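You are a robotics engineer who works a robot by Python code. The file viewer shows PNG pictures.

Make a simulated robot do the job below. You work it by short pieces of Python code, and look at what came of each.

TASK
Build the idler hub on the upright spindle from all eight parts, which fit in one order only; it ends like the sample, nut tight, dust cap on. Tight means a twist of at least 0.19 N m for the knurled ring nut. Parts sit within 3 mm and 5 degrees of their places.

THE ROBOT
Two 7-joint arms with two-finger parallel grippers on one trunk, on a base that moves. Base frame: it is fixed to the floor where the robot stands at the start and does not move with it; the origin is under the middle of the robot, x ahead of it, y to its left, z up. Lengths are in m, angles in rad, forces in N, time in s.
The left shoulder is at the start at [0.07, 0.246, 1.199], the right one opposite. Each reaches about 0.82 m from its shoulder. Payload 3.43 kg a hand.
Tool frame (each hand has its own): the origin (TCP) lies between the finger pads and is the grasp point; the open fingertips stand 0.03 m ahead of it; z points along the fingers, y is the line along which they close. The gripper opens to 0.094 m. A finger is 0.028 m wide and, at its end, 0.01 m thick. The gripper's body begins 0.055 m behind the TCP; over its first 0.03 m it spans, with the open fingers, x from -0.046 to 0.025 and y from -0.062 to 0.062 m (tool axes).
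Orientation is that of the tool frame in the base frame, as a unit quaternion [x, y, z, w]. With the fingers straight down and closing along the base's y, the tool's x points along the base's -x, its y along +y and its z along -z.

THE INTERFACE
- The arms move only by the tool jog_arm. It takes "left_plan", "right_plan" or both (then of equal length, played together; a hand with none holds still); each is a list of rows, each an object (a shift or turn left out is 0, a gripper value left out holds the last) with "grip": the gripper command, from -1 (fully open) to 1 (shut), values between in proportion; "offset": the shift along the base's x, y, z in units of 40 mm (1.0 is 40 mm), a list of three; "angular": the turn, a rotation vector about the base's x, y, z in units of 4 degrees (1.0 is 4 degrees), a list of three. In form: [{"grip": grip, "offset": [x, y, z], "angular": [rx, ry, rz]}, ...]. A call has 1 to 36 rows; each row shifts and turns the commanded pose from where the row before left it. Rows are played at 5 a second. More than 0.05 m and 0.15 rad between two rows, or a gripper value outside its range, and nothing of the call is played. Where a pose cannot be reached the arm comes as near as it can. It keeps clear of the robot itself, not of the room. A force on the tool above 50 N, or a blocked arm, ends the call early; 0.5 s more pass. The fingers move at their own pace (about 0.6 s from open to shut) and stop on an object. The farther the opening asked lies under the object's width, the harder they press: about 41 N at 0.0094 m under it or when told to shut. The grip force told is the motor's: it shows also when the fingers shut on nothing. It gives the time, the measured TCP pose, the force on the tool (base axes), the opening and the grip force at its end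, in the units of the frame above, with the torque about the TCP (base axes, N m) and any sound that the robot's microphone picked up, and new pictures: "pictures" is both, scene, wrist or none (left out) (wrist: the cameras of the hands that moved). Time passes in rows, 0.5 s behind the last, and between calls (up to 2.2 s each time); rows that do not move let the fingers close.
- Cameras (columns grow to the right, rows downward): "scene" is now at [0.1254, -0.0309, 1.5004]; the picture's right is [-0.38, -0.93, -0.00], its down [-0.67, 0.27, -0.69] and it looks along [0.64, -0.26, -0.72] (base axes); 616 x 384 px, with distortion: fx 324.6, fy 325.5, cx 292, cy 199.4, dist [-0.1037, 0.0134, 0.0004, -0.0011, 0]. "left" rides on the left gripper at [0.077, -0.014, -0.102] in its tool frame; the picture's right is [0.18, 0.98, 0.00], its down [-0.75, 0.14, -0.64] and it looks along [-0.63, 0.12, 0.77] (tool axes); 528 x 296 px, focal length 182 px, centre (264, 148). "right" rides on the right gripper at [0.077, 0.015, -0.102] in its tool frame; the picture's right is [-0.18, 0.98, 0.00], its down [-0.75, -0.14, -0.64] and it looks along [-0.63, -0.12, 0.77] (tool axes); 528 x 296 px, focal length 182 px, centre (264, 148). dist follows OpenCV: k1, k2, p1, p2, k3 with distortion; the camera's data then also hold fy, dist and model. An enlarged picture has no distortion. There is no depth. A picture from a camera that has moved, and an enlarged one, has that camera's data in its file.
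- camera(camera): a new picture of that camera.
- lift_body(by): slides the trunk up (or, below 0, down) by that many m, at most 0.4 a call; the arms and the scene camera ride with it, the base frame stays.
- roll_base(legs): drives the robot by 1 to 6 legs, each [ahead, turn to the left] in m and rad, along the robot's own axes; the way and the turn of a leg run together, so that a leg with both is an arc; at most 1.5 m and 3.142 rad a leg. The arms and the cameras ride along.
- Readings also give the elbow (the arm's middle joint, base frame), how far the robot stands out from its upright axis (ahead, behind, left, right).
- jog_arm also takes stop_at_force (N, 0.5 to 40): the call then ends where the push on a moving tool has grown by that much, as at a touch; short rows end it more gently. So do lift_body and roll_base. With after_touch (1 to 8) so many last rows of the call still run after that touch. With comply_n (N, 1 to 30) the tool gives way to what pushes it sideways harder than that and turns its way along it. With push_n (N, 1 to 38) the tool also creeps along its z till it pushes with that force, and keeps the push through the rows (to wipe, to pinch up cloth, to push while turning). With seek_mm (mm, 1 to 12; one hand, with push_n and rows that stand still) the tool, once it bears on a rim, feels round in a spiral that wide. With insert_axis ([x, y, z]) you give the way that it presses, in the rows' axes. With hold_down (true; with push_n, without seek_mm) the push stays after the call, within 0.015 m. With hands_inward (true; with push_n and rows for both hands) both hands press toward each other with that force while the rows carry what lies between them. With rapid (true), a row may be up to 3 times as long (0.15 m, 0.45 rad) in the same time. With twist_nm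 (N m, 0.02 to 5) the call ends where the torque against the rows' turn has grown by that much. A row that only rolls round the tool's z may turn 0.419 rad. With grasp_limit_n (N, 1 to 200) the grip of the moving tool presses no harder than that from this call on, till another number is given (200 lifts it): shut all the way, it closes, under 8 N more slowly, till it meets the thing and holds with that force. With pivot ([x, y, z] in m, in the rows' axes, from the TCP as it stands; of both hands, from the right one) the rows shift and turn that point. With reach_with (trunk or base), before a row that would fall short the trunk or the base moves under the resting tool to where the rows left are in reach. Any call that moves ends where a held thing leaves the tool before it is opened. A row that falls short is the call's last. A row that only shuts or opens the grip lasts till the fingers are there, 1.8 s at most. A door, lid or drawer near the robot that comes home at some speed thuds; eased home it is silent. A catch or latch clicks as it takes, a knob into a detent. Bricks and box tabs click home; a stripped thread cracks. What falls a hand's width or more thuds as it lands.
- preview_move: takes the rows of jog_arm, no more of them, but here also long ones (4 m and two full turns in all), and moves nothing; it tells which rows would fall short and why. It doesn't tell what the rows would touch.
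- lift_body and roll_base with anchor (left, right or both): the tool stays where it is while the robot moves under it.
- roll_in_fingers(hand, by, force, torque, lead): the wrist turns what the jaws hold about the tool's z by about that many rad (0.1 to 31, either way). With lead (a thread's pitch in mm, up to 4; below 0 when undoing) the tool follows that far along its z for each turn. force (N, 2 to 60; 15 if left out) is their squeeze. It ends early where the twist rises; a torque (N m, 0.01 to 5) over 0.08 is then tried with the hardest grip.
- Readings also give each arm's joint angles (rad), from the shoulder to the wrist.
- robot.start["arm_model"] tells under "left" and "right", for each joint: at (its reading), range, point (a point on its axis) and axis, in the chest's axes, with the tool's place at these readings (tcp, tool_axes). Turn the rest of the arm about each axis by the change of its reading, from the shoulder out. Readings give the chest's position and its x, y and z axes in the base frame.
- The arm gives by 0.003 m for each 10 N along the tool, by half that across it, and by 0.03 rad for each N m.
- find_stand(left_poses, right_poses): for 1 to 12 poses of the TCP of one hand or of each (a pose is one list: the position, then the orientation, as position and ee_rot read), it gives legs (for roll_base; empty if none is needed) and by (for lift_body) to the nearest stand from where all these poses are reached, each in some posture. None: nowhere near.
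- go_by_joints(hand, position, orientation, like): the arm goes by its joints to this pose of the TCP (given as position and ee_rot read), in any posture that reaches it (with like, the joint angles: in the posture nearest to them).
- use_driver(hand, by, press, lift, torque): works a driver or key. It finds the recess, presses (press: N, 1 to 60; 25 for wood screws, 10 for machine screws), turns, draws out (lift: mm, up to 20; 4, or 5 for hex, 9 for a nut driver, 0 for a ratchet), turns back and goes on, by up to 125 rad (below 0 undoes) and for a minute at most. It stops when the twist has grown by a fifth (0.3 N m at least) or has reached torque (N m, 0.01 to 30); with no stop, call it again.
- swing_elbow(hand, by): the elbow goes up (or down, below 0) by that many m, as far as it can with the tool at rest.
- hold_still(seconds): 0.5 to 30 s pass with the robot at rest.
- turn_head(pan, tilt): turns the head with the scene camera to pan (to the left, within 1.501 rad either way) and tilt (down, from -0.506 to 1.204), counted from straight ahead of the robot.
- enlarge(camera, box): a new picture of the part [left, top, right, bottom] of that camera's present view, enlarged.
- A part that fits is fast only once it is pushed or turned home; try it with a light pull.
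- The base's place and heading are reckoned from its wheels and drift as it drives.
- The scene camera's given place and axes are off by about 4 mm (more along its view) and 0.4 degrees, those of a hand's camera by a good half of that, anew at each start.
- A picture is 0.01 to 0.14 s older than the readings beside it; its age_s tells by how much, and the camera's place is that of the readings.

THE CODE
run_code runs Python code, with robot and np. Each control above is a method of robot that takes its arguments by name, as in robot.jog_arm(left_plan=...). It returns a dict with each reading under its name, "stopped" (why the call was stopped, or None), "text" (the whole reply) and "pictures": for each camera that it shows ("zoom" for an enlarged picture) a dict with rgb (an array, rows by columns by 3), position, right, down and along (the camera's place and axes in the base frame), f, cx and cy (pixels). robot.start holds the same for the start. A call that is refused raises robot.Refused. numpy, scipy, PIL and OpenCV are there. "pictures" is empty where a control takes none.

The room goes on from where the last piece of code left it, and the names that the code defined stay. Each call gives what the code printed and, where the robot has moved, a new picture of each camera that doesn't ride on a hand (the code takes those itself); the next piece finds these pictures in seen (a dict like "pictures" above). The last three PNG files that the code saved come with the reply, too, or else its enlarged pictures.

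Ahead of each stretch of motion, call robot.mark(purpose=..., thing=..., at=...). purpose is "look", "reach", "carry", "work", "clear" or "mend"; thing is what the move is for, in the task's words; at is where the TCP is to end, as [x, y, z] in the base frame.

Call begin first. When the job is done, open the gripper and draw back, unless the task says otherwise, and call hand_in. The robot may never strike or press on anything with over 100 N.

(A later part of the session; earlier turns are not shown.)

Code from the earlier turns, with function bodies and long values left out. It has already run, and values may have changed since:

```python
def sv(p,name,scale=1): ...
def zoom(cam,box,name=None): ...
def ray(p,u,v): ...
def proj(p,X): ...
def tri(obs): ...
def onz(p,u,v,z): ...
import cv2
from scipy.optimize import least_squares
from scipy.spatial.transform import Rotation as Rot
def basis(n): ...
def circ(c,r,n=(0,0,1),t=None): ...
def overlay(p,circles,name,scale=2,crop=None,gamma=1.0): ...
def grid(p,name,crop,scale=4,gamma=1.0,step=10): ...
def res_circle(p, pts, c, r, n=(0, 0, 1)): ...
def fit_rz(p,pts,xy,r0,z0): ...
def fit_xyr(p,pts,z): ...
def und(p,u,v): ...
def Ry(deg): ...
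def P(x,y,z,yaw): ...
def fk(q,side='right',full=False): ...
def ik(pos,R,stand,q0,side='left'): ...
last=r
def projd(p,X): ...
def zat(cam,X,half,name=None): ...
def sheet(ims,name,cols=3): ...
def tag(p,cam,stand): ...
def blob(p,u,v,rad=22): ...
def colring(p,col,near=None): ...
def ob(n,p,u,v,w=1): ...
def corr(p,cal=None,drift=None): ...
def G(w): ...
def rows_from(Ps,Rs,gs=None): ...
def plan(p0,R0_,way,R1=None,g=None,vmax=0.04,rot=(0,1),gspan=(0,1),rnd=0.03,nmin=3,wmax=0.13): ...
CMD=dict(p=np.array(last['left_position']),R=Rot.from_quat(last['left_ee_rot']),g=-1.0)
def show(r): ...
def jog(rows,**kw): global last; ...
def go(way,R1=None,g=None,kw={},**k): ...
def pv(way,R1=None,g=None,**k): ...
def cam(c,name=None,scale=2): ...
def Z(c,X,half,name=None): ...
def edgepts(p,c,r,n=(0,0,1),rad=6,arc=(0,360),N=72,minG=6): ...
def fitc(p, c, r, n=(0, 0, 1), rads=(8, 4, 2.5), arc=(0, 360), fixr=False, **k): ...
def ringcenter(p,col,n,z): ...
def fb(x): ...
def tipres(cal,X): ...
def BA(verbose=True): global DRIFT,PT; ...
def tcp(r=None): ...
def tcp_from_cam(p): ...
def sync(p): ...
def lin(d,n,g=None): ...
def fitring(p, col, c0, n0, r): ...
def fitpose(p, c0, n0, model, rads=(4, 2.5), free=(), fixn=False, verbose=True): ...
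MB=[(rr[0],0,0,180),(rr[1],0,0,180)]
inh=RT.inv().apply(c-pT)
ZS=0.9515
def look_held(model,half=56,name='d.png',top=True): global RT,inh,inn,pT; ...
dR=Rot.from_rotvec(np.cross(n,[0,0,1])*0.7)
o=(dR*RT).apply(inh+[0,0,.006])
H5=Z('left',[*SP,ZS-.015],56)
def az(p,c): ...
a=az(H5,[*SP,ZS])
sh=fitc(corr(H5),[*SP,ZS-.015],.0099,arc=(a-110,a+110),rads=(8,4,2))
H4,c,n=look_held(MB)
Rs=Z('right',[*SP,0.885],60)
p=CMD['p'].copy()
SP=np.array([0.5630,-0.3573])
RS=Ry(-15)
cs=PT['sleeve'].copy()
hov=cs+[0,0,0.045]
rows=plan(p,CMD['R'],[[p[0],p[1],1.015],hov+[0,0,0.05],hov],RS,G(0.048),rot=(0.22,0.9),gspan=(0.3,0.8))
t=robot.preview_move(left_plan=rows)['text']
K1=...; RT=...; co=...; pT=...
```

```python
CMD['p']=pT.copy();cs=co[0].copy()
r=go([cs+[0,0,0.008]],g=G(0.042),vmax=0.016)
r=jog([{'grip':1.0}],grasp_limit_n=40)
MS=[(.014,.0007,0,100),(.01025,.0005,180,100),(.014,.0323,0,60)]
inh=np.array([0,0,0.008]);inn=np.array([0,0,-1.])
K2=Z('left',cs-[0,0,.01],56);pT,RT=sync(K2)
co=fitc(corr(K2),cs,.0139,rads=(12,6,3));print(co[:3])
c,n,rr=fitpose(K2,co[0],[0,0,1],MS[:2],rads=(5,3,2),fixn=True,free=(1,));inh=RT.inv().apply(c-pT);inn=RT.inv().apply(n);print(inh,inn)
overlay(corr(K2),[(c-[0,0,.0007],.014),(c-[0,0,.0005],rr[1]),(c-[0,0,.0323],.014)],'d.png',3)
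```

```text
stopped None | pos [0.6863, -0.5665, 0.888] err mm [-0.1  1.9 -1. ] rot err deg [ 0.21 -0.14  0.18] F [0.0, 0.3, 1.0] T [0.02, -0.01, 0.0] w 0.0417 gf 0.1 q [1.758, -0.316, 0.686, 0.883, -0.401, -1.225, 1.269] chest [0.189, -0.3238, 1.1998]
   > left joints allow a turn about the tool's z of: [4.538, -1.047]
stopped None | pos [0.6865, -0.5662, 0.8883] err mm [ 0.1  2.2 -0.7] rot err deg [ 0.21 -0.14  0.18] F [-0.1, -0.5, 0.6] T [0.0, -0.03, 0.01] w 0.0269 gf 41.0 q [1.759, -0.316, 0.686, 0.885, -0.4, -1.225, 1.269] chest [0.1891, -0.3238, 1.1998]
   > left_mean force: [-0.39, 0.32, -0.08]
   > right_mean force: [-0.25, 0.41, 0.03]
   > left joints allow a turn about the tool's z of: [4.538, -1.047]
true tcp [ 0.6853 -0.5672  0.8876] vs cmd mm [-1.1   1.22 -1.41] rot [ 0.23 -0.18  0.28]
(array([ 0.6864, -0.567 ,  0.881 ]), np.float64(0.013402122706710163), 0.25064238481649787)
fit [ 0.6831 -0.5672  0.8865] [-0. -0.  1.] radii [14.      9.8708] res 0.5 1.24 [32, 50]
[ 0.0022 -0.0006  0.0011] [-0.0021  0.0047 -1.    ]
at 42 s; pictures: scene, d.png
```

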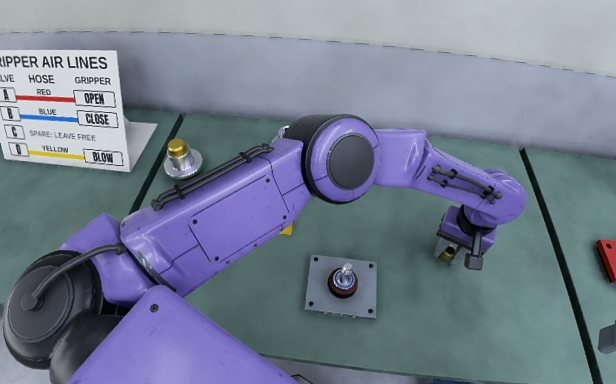

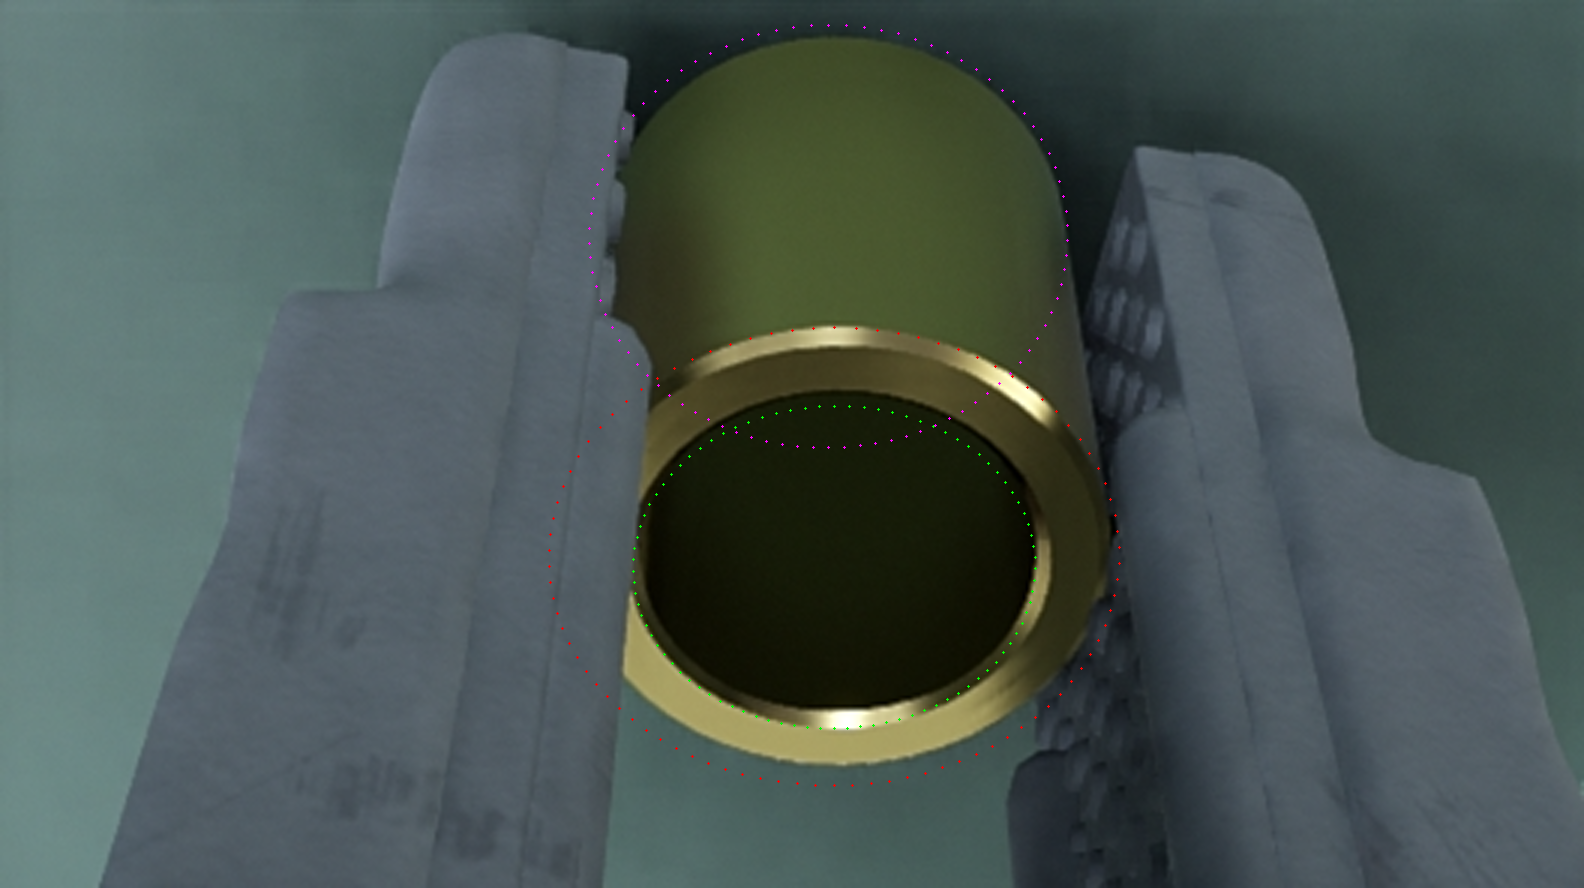

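```python
q=corr(K2);a=az(K2,cs)
def fitxy(p,c,model,rads=(5,3,2),freez=False,n=(0,0,1),verbose=True):
    q=corr(p);c=np.array(c,float);a=az(p,c);n=np.array(n,float)
    for rad in rads:
        E=[edgepts(q,c-n*m[1],m[0],n,rad,(a+m[2]-m[3],a+m[2]+m[3]),N=max(10,int(m[3]/2)),minG=3) for m in model]
        s=least_squares(lambda x:np.concatenate([res_circle(q,e,c+x-n*m[1],m[0],n) for m,e in zip(model,E) if len(e)]+[[x[2]*(0 if freez else 1e7)]]),np.zeros(3),x_scale=1e-3,loss='soft_l1',f_scale=.4)
        c=c+s.x
    if verbose: print('fitxy',c,'res',[round(float(np.median(res_circle(q,e,c-n*m[1],m[0],n))),2) if len(e) else None for m,e in zip(model,E)],round(float(np.percentile(np.abs(s.fun),85)),2),[len(e) for e in E])
    return c
def ovm(p,c,model,name=None,scale=2,n=(0,0,1),**k): return overlay(corr(p),[(np.array(c)-np.array(n)*m[1],m[0],n) for m in model],name,scale,**k)
MS=[(.014,.0007,0,45),(.014,.0007,180,45),(.0102,.0007,0,70),(.0102,.0007,180,70),(.014,.0323,0,45)]
fitxy(K1,cs+[0,0,.0007],MS,freez=True)
fitxy(K2,[.6860,-.5671,.882],MS,freez=True)
c=fitxy(K2,[.6860,-.5671,.8812],MS);print(RT.inv().apply(c-pT))
ovm(K2,c,MS,'d.png',3)
```

```text
fitxy [ 0.6866 -0.5684  0.8815] res [-0.24, -0.49, 1.26, 0.5, -0.24] 1.25 [22, 22, 35, 35, 22]
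fitxy [ 0.6863 -0.5671  0.8811] res [-0.24, -0.03, 1.25, 0.22, -0.25] 1.02 [21, 22, 35, 35, 22]
fitxy [ 0.6863 -0.5671  0.8812] res [-0.25, -0.25, 1.24, 0.24, -0.48] 1.01 [21, 22, 35, 35, 22]
[-0.0009  0.0003  0.0064]
at 42 s; pictures: d.png
```

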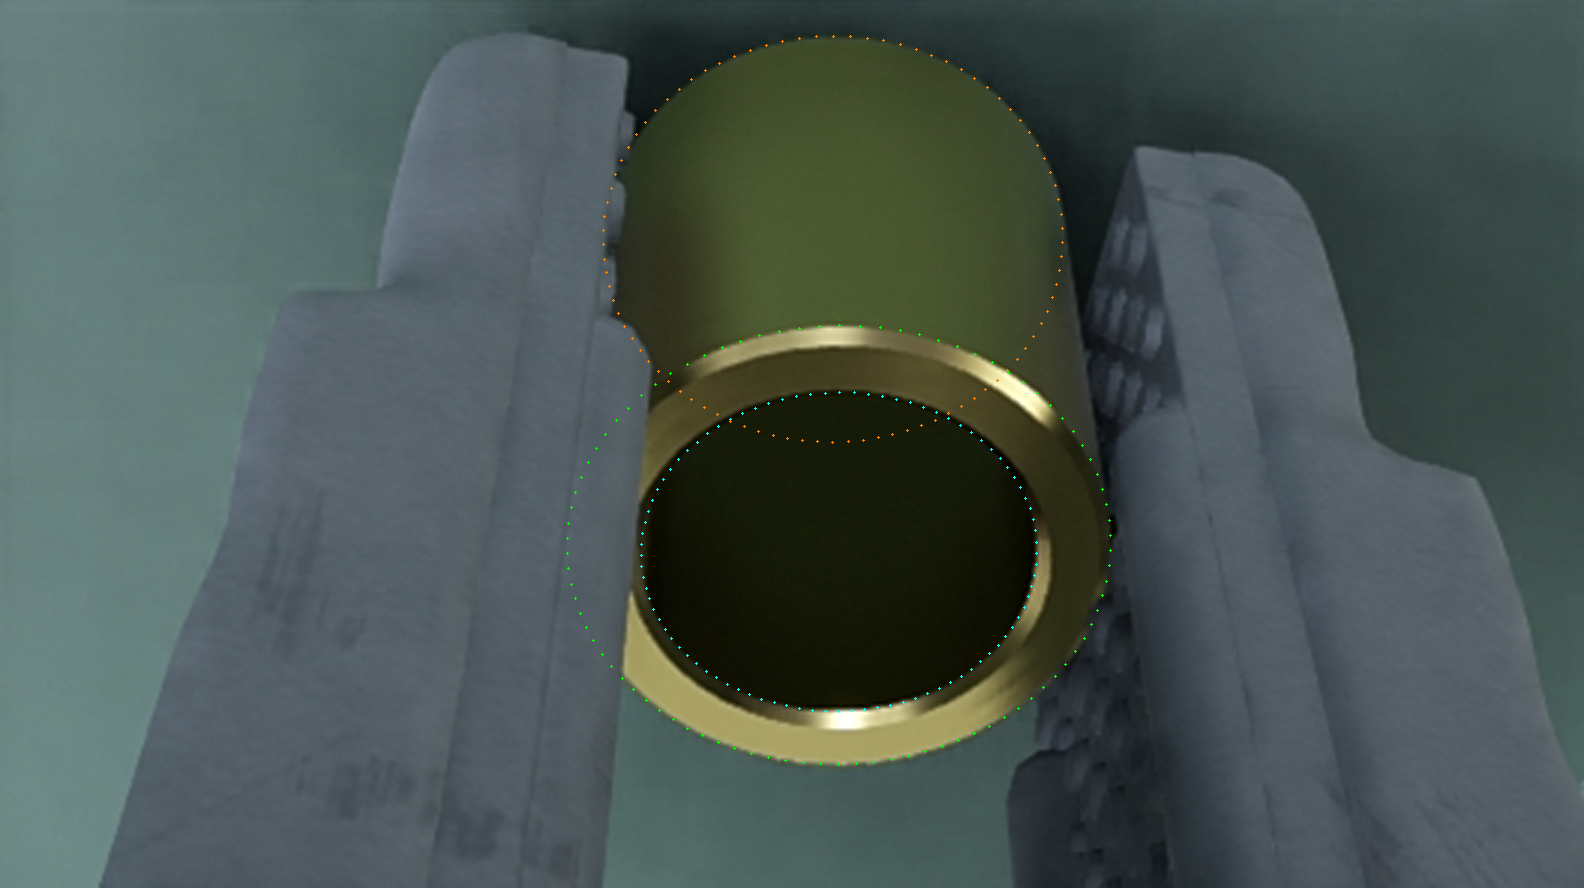

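```python
inh=RT.inv().apply(c-pT);inn=RT.inv().apply([0,0,1.]);CMD['p']=pT.copy()
o=RT.apply(inh);tgt=[SP[0]-o[0],SP[1]-o[1],ZS+0.0394+0.005]
robot.mark(purpose='carry',thing='spacer sleeve onto the spindle',at=[tgt[0],tgt[1],0.933])
r=go([pT+[0,0,0.05],[tgt[0]+0.03,tgt[1]-0.05,1.012],[tgt[0],tgt[1],1.012],tgt])
K3=Z('left',CMD['p']+RT.apply(inh)-[0,0,.012],60);pT,RT=sync(K3);n=RT.apply(inn)
c=fitxy(K3,pT+RT.apply(inh),MS,n=n);print('in hand',RT.inv().apply(c-pT),n)
K4=Z('left',[*SP,0.8933],56)
MBs=[(MB[0][0],0,0,115),(MB[1][0],0,0,115)]
cr=fitxy(K4,[*SP,0.8933],MBs);fitxy(K4,[*SP,0.8933],MBs,freez=True)
sheet([ovm(K3,c,MS,n=n),ovm(K4,cr,MBs)],'d.png',1)
```

```text
stopped None | pos [0.564, -0.3577, 0.9972] err mm [ 1.9 -0.3  1.3] rot err deg [ 0.1  -0.13  0.07] F [0.5, 0.2, -0.3] T [-0.01, 0.01, -0.01] w 0.0269 gf 40.4 q [2.545, 0.218, 0.653, 2.201, -0.6, -0.845, 1.433] chest [0.1895, -0.324, 1.1998]
   > left joints allow a turn about the tool's z of: [5.585, -2.443]
true tcp [ 0.5625 -0.357   0.9968] vs cmd mm [0.41 0.45 0.94] rot [0.12 0.11 0.14]
fitxy [ 0.5634 -0.3569  0.9904] res [-0.23, -0.49, 0.04, 0.02, -0.25] 0.53 [22, 22, 35, 35, 22]
in hand [-0.0009  0.0003  0.0064] [0.0052 0.0019 1.    ]
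fitxy [ 0.5638 -0.3579  0.8933] res [-0.41, 0.55] 1.69 [41, 50]
fitxy [ 0.5621 -0.3576  0.8992] res [-0.49, 0.38] 1.65 [41, 50]
at 44 s; pictures: scene, d.png
```

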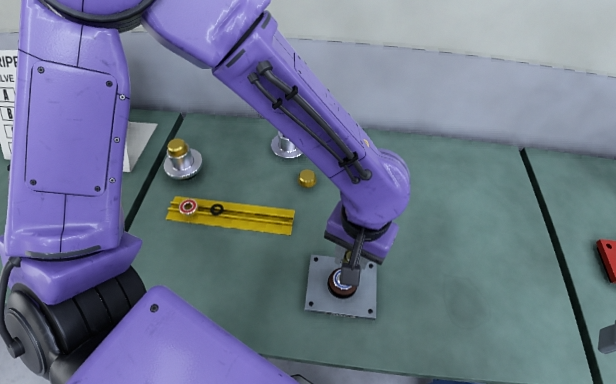

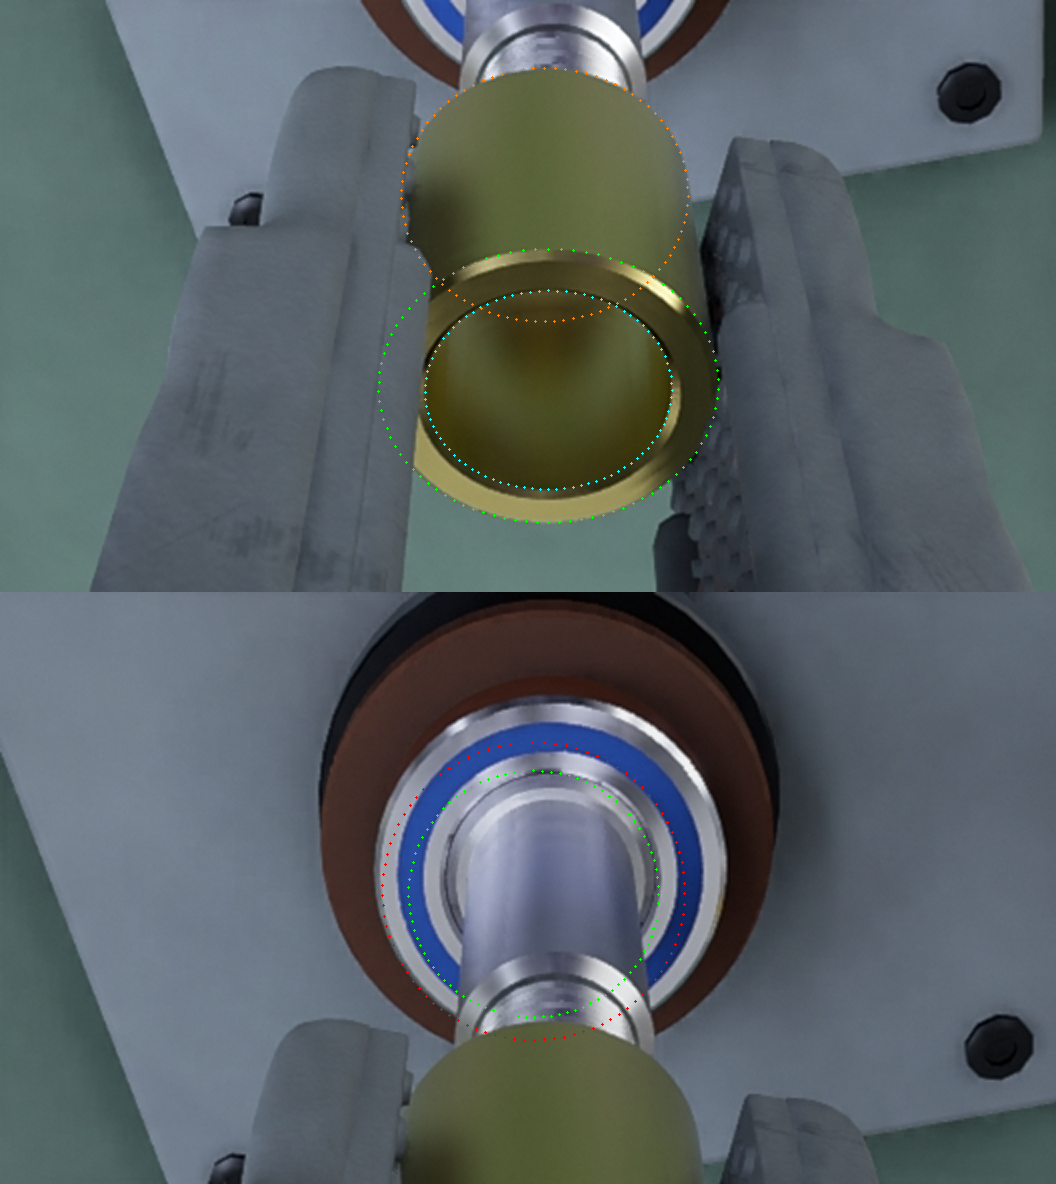

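```python
def coarse(p,c,model,span=0.004,step=0.00025,n=(0,0,1),chroma=False):
    q=corr(p);im=cv2.GaussianBlur(np.asarray(p['rgb']).astype(np.float32),(0,0),1.0);a=az(p,c);n=np.array(n,float)
    if chroma: im=im-im.mean(-1,keepdims=True)
    gx=cv2.Sobel(im,cv2.CV_32F,1,0);gy=cv2.Sobel(im,cv2.CV_32F,0,1);H,W=im.shape[:2]
    ts=[np.radians(np.linspace(a+m[2]-m[3],a+m[2]+m[3],max(8,int(m[3]/2)))) for m in model]
    X=np.concatenate([circ(np.array(c)-n*m[1],m[0],n,t) for m,t in zip(model,ts)]);X2=np.concatenate([circ(np.array(c)-n*m[1],m[0],n,t+1e-3) for m,t in zip(model,ts)])
    T=proj(q,X2)-proj(q,X);N=np.stack([T[:,1],-T[:,0]],1);N/=np.linalg.norm(N,axis=1)[:,None];best=(-1,None)
    for dx in np.arange(-span,span+1e-9,step):
        for dy in np.arange(-span,span+1e-9,step):
            uv=np.round(proj(q,X+[dx,dy,0])).astype(int);ok=(uv[:,0]>=0)&(uv[:,0]<W)&(uv[:,1]>=0)&(uv[:,1]<H);u,v=uv[ok].T
            s=np.sqrt(np.linalg.norm(gx[v,u]*N[ok,:1]+gy[v,u]*N[ok,1:],axis=1)).sum()
            if s>best[0]: best=(s,np.array(c)+[dx,dy,0])
    return best[1]
cr=fitxy(K4,coarse(K4,[*SP,0.8933],MBs,chroma=True),MBs,rads=(3,2));fitxy(K4,cr,MBs,rads=(3,2),freez=True)
MSH=[(.0099,0,0,100)]
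sh=fitxy(K4,[*cr[:2],ZS-.015],MSH,rads=(4,3,2))
print('sleeve bottom',c-n*0.033)
overlay(corr(K4),[(cr,MB[0][0]),(cr,MB[1][0]),(sh,.0099)],'d.png',3)
```

```text
fitxy [ 0.5617 -0.3558  0.8933] res [0.24, 0.24] 0.52 [57, 57]
fitxy [ 0.5613 -0.3558  0.8947] res [0.01, 0.02] 0.26 [57, 57]
fitxy [ 0.562  -0.3558  0.9365] res [0.23] 0.98 [47]
sleeve bottom [ 0.5632 -0.3569  0.9574]
at 44 s; pictures: d.png
```

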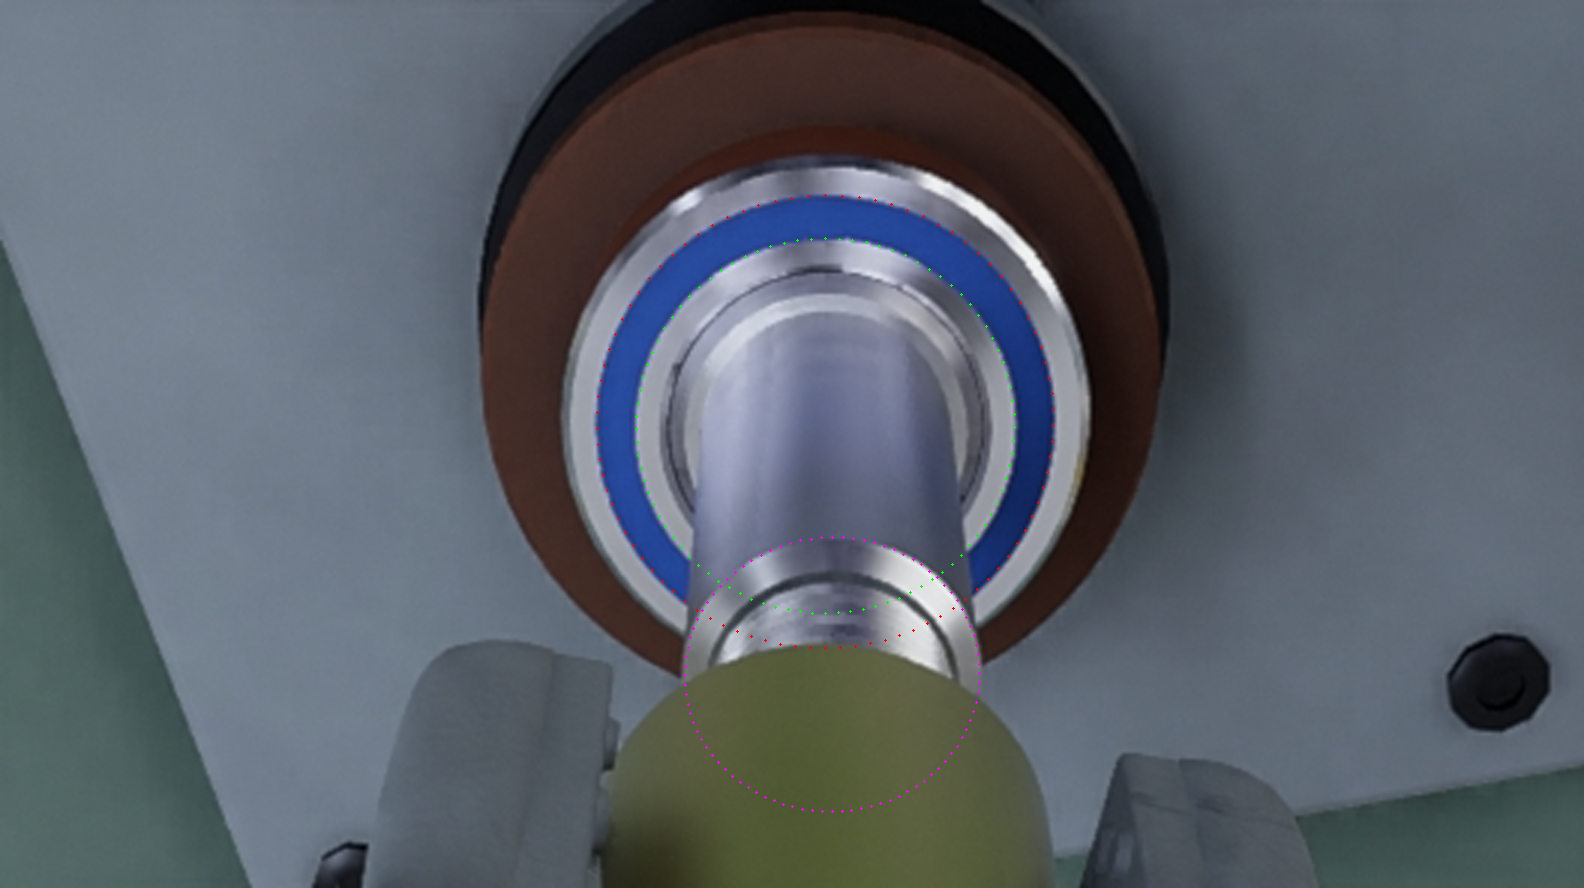

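```python
CMD['p']=pT.copy()
rows=lin([-0.0016,0.0011,-0.006],2)+lin([0,0,-0.061],13)
rows[0]['angular']=[float(x) for x in np.degrees(np.cross(n,[0,0,1])*0.5)/4]
r=jog(rows,stop_at_force=12)
K3=Z('left',np.array(last['left_position'])+RT.apply(inh)-[0,0,.005],70);pT,RT=sync(K3)
Rs=Z('right',[*SP,0.885],60)
sheet([overlay(corr(K3),[],None),overlay(corr(Rs),[],None)],'d.png',1)
```

```text
stopped stopped in row 15 (left hand): the force on the tool changed by as much as was asked; the commanded pose now lies on the row's line, as far along as the tool got | pos [0.5625, -0.3566, 0.9324] err mm [ 1.6 -0.7  2.6] rot err deg [ 0.03 -0.09  0.07] F [1.0, 0.3, 0.5] T [-0.04, -0.06, 0.0] w 0.0269 gf 40.8 q [2.416, 0.086, 0.572, 2.175, -0.759, -0.635, 1.464] chest [0.189, -0.3237, 1.1993]
   > left joints allow a turn about the tool's z of: [5.061, -1.92]
   > stopped in row 15 (left hand): the force on the tool changed by as much as was asked; the commanded pose now lies on the row's line, as far along as the tool got
true tcp [ 0.5617 -0.3581  0.9332] vs cmd mm [ 0.79 -2.28  3.39] rot [0.14 0.04 0.14]
at 48 s; pictures: scene, d.png
```

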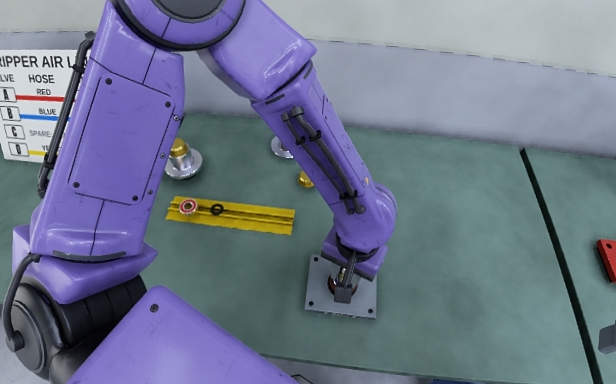

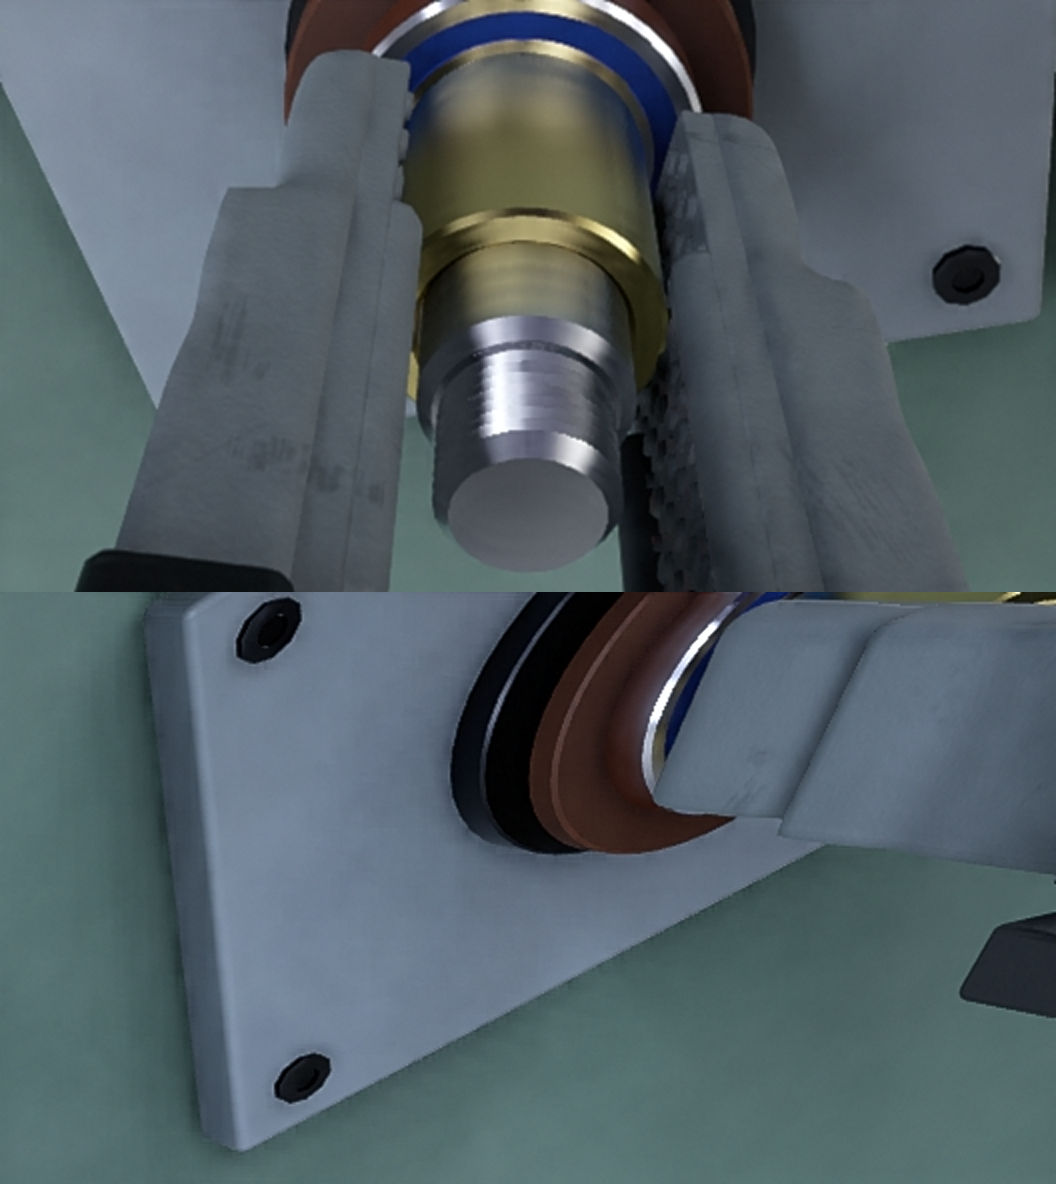

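```python
CMD['p']=(pT+np.array(last['left_position']))/2;p=CMD['p'].copy()
RS=Ry(-15);ch=PT['hub'].copy();hov=ch+[0,0,0.045]
CMD['g']=G(0.040)
rows=plan(p,CMD['R'],[[p[0],p[1],1.012],hov+[0,0,0.035],hov],RS,G(0.078),rot=(0.2,0.9),gspan=(0.15,0.7))
t=robot.preview_move(left_plan=rows)['text'];print(len(rows),t)
if 'every row' in t:
    robot.mark(purpose='clear',thing='spacer sleeve on the spindle',at=[p[0],p[1],1.0])
    r=jog([{'grip':G(0.040)}])
    robot.mark(purpose='reach',thing='hub body',at=list(ch+[0,0,0.004]))
    r=jog(rows)
    U1=Z('left',ch-[0,0,.02],100);pT,RT=sync(U1);q=corr(U1)
    MH=[(.028,.001,0,180),(.0212,.001,0,180),(.045,.050,0,70)]
    c=coarse(U1,ch,MH[:2]);print(c)
    ovm(U1,c,MH,'d.png',3)
    Z('scene',[*SP,.9],44,'b.png')
```

```text
16 every row is in reach
stopped None | pos [0.5625, -0.3567, 0.9322] err mm [ 0.4  0.7 -0.6] rot err deg [ 0.14 -0.11  0.07] F [0.5, 0.0, 0.3] T [-0.03, 0.0, 0.01] w 0.0401 gf 0.0 q [2.416, 0.084, 0.571, 2.175, -0.761, -0.635, 1.464] chest [0.189, -0.3238, 1.1993]
   > left_mean force: [-0.27, 0.16, 0.45]
   > right_mean force: [0.02, -0.23, -0.06]
   > left joints allow a turn about the tool's z of: [5.061, -1.92]
stopped None | pos [0.9187, -0.1471, 0.9527] err mm [1.3 0.8 0.9] rot err deg [ 0.01  0.11 -0.06] F [0.5, -0.1, -0.5] T [-0.02, 0.0, -0.03] w 0.0782 gf 0.0 q [1.874, 0.543, 0.574, 0.88, -0.384, -1.386, 0.475] chest [0.1892, -0.3234, 1.2013]
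   > left joints allow a turn about the tool's z of: [3.665, -2.793]
true tcp [ 0.917  -0.1483  0.952 ] vs cmd mm [-0.47 -0.32  0.16] rot [-0.04  0.11 -0.09]
[ 0.9169 -0.1487  0.9068]
at 52 s; pictures: scene, d.png, b.png
```

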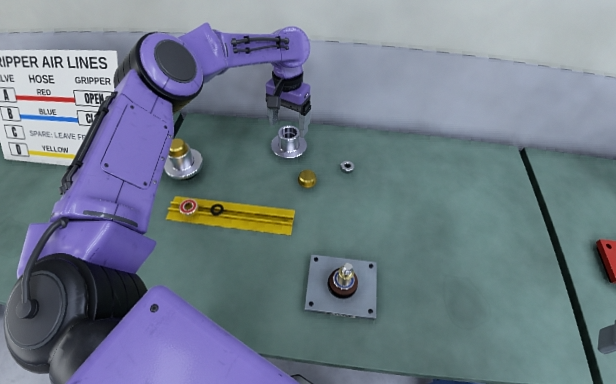

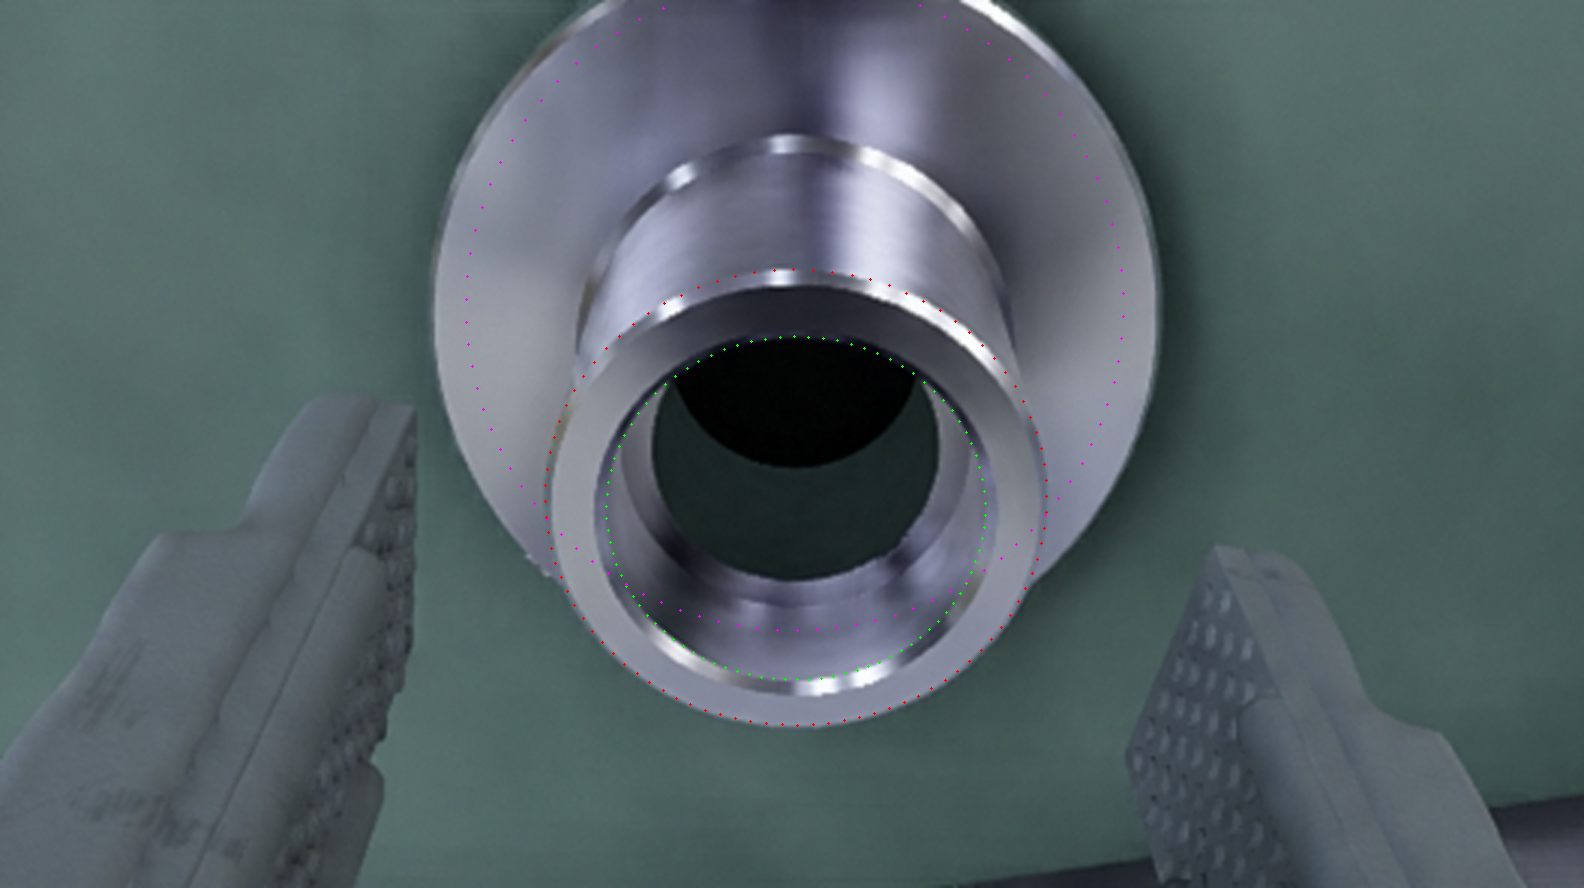

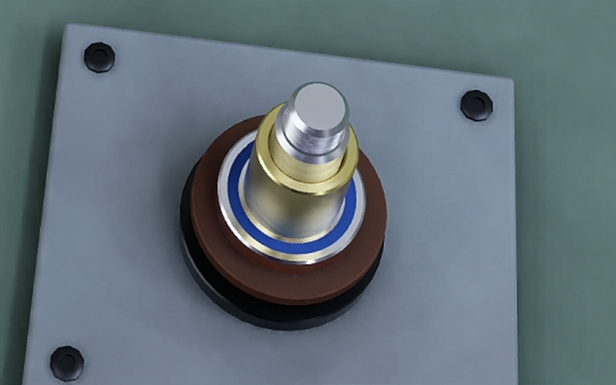

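```python
MH=[(.028,.001,0,40),(.028,.001,180,60),(.0212,.0012,0,50),(.0212,.0012,180,40)]
ch=fitxy(U1,c,MH,rads=(2.5,2));fitxy(U1,ch,MH,rads=(2.5,2),freez=True)
q=corr(U1)
print('shoulder inner',fit_rz(q,np.array([(652,450),(670,520),(730,567),(795,580),(860,567),(920,520),(939,440)])/3,ch[:2],.018,.889))
print('shoulder outer',fit_rz(q,np.array([(621,440),(645,520),(720,590),(795,605),(870,590),(968,450)])/3,ch[:2],.021,.889))
print('flange',fit_rz(q,np.array([(432,310),(460,450),(520,550),(480,130),(600,2),(1160,310),(1130,460),(1060,560),(1110,120),(995,2)])/3,ch[:2],.05,.858))
print('lower edge',fit_rz(q,np.array([(680,392),(720,443),(795,467),(870,443),(912,390)])/3,ch[:2],.018,.858))
CMD['p']=pT.copy()
r=go([ch+[0,0,0.002]],g=G(0.070),vmax=0.016)
r=jog([{'grip':1.0}],grasp_limit_n=200)
U2=Z('left',ch-[0,0,.022],130);pT,RT=sync(U2)
c=fitxy(U2,coarse(U2,ch,MH,span=.003),MH,rads=(2.5,2));c2=fitxy(U2,c,MH,rads=(2.5,2),freez=True);print(RT.inv().apply(c-pT),RT.inv().apply(c2-pT))
ovm(U2,c,MH+[(.049,.049)],'d.png',3)
```

```text
fitxy [ 0.917  -0.1486  0.9068] res [0.48, 0.27, 0.26, 0.26] 0.75 [19, 30, 25, 20]
fitxy [ 0.9167 -0.1486  0.9075] res [-0.03, -0.01, 0.02, 0.01] 0.71 [19, 30, 25, 20]
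shoulder inner (np.float64(35.1), np.float64(0.889), 1.0)
shoulder outer (np.float64(41.9), np.float64(0.8891), 0.8)
flange (np.float64(98.3), np.float64(0.8617), 1.6)
lower edge (np.float64(34.8), np.float64(0.8564), 0.5)
stopped None | pos [0.9175, -0.1473, 0.9072] err mm [ 0.5  1.3 -1.6] rot err deg [0.01 0.11 0.05] F [-0.6, -0.2, 0.3] T [-0.01, 0.06, -0.01] w 0.0721 gf 0.0 q [1.775, 0.518, 0.572, 0.826, -0.387, -1.309, 0.428] chest [0.1893, -0.3233, 1.2013]
   > left joints allow a turn about the tool's z of: [3.665, -2.793]
stopped None | pos [0.9171, -0.1476, 0.9073] err mm [ 0.1  1.  -1.5] rot err deg [ 0.   -0.   -0.17] F [-0.1, -2.1, 0.2] T [0.02, 0.0, -0.02] w 0.0559 gf 40.9 q [1.778, 0.518, 0.569, 0.833, -0.391, -1.306, 0.426] chest [0.1892, -0.3237, 1.2013]
   > left_mean force: [0.09, -0.66, 0.23]
   > right_mean force: [0.01, -0.12, -0.21]
   > left joints allow a turn about the tool's z of: [3.665, -2.793]
true tcp [ 0.917  -0.1492  0.9086] vs cmd mm [-0.05 -0.59 -0.15] rot [ 0.07  0.03 -0.13]
fitxy [ 0.9178 -0.1492  0.9068] res [0.29, 0.51, 0.26, 0.23] 0.74 [20, 30, 25, 19]
fitxy [ 0.9173 -0.1491  0.9075] res [0.01, 0.03, 0.02, -0.24] 0.49 [20, 30, 25, 19]
[-0.0008  0.0003  0.0019] [-0.0003  0.0002  0.0012]
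at 55 s; pictures: scene, d.png
```

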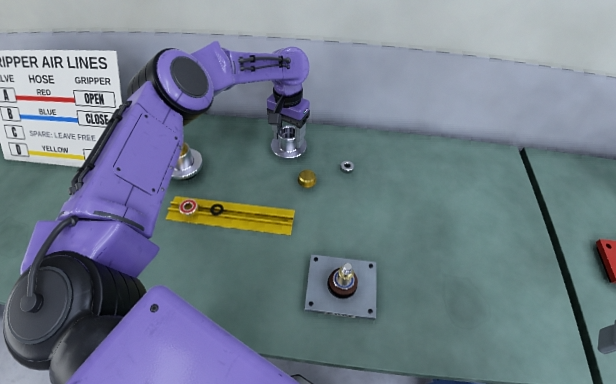

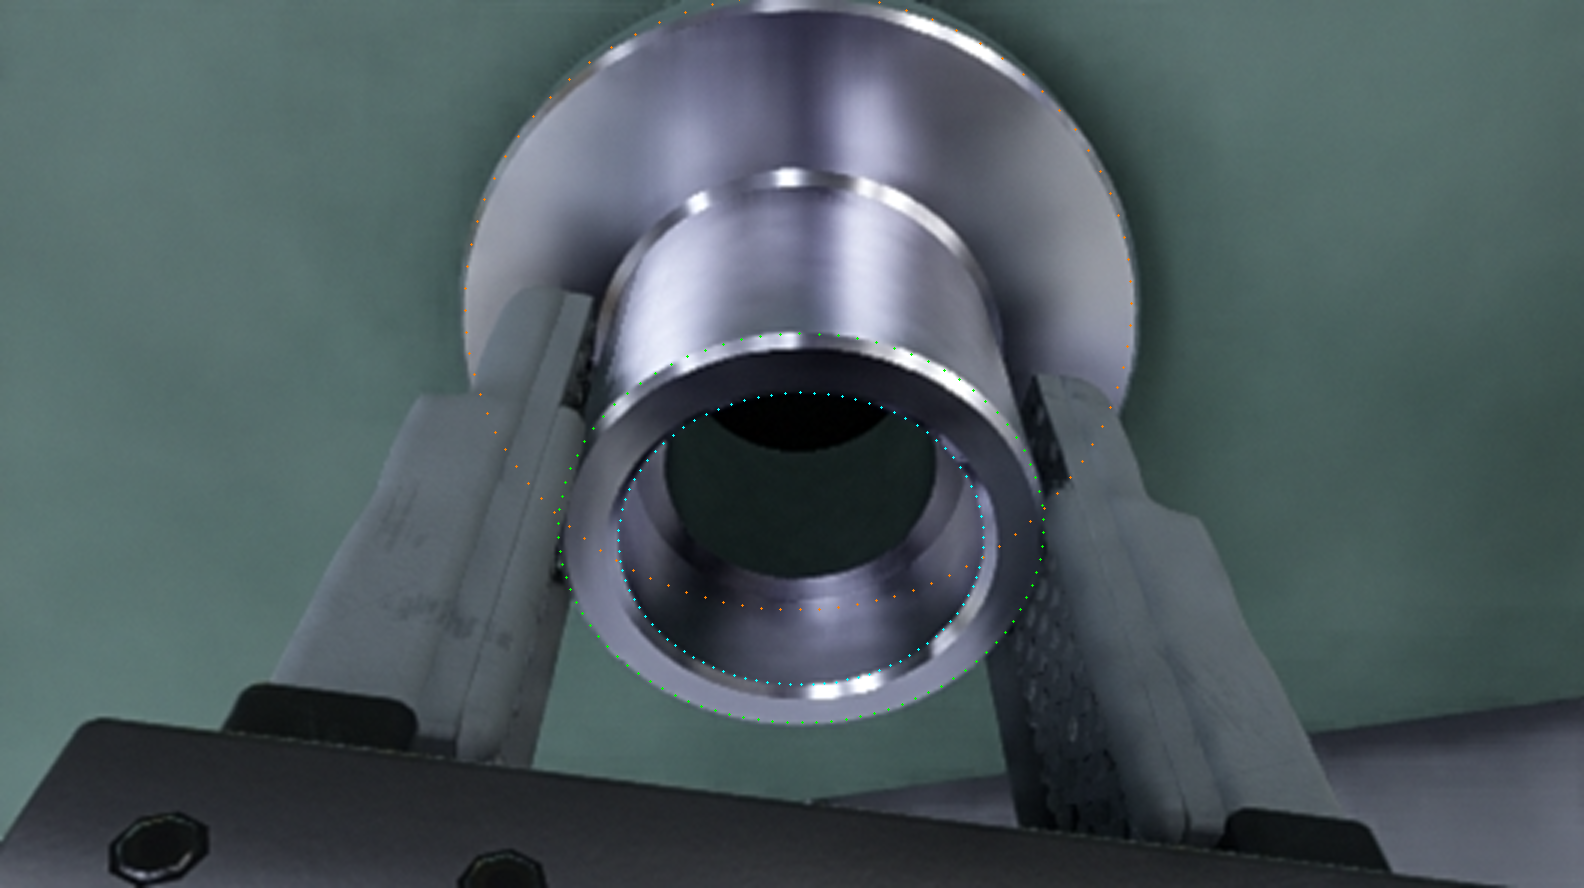

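```python
inh=np.array([-0.0005,0.0003,0.0015]);inn=RT.inv().apply([0,0,1.]);CMD['p']=pT.copy()
o=RT.apply(inh);tgt=[SP[0]-o[0],SP[1]-o[1],ZS+0.0605+0.006]
robot.mark(purpose='carry',thing='hub body onto the spindle',at=[tgt[0],tgt[1],0.946])
r=go([pT+[0,0,0.075],[tgt[0]+0.08,tgt[1]+0.05,1.033],[tgt[0],tgt[1],1.033],tgt])
U3=cam('left','a.png');pT,RT=sync(U3);n=RT.apply(inn)
U4=Z('left',pT+RT.apply(inh)-[0,0,.022],130);c=fitxy(U4,pT+RT.apply(inh),MH,rads=(3,2),n=n);print(RT.inv().apply(c-pT),n)
for k in ('NL','NR','FL','FR'):
    uv=proj(corr(U3),PT[k])[0]
    if 6<uv[1]<290:
        z=Z('left',PT[k],44);q=corr(z);u,v=proj(q,PT[k])[0]
        try: print(k,uv,onz(q,*blob(z,u,v,44),PT[k][2])-PT[k])
        except Exception as e: print(k,'none')
ovm(U4,c,MH+[(.049,.049)],'d.png',3,n=n)
```

```text
stopped None | pos [0.5625, -0.3543, 1.0178] err mm [ 0.1  3.2 -0.2] rot err deg [ 0.01  0.11 -0.06] F [-0.1, -0.6, -9.8] T [0.01, 0.01, -0.01] w 0.0559 gf 40.9 q [2.597, 0.251, 0.665, 2.21, -0.532, -0.901, 1.405] chest [0.1893, -0.3247, 1.2002]
   > left joints allow a turn about the tool's z of: [5.76, -2.443]
true tcp [ 0.5627 -0.356   1.0184] vs cmd mm [0.29 1.44 0.38] rot [-0.14  0.17 -0.23]
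fitxy [ 0.5633 -0.356   1.0169] res [0.02, 0.24, 0.27, 0.24] 0.52 [19, 30, 25, 18]
[-0.0006  0.0002  0.0015] [0.0024 0.0037 1.    ]
NL [305.1315  18.9956] [-0.001  -0.0004  0.    ]
NR [210.1061  41.81  ] [-0.0004 -0.0009  0.    ]
FL [309.0516  96.7466] [ 0.0007 -0.0079  0.    ]
FR [233.8722 110.7954] [-0.0003 -0.0039  0.    ]
at 59 s; pictures: scene, a.png, d.png
```

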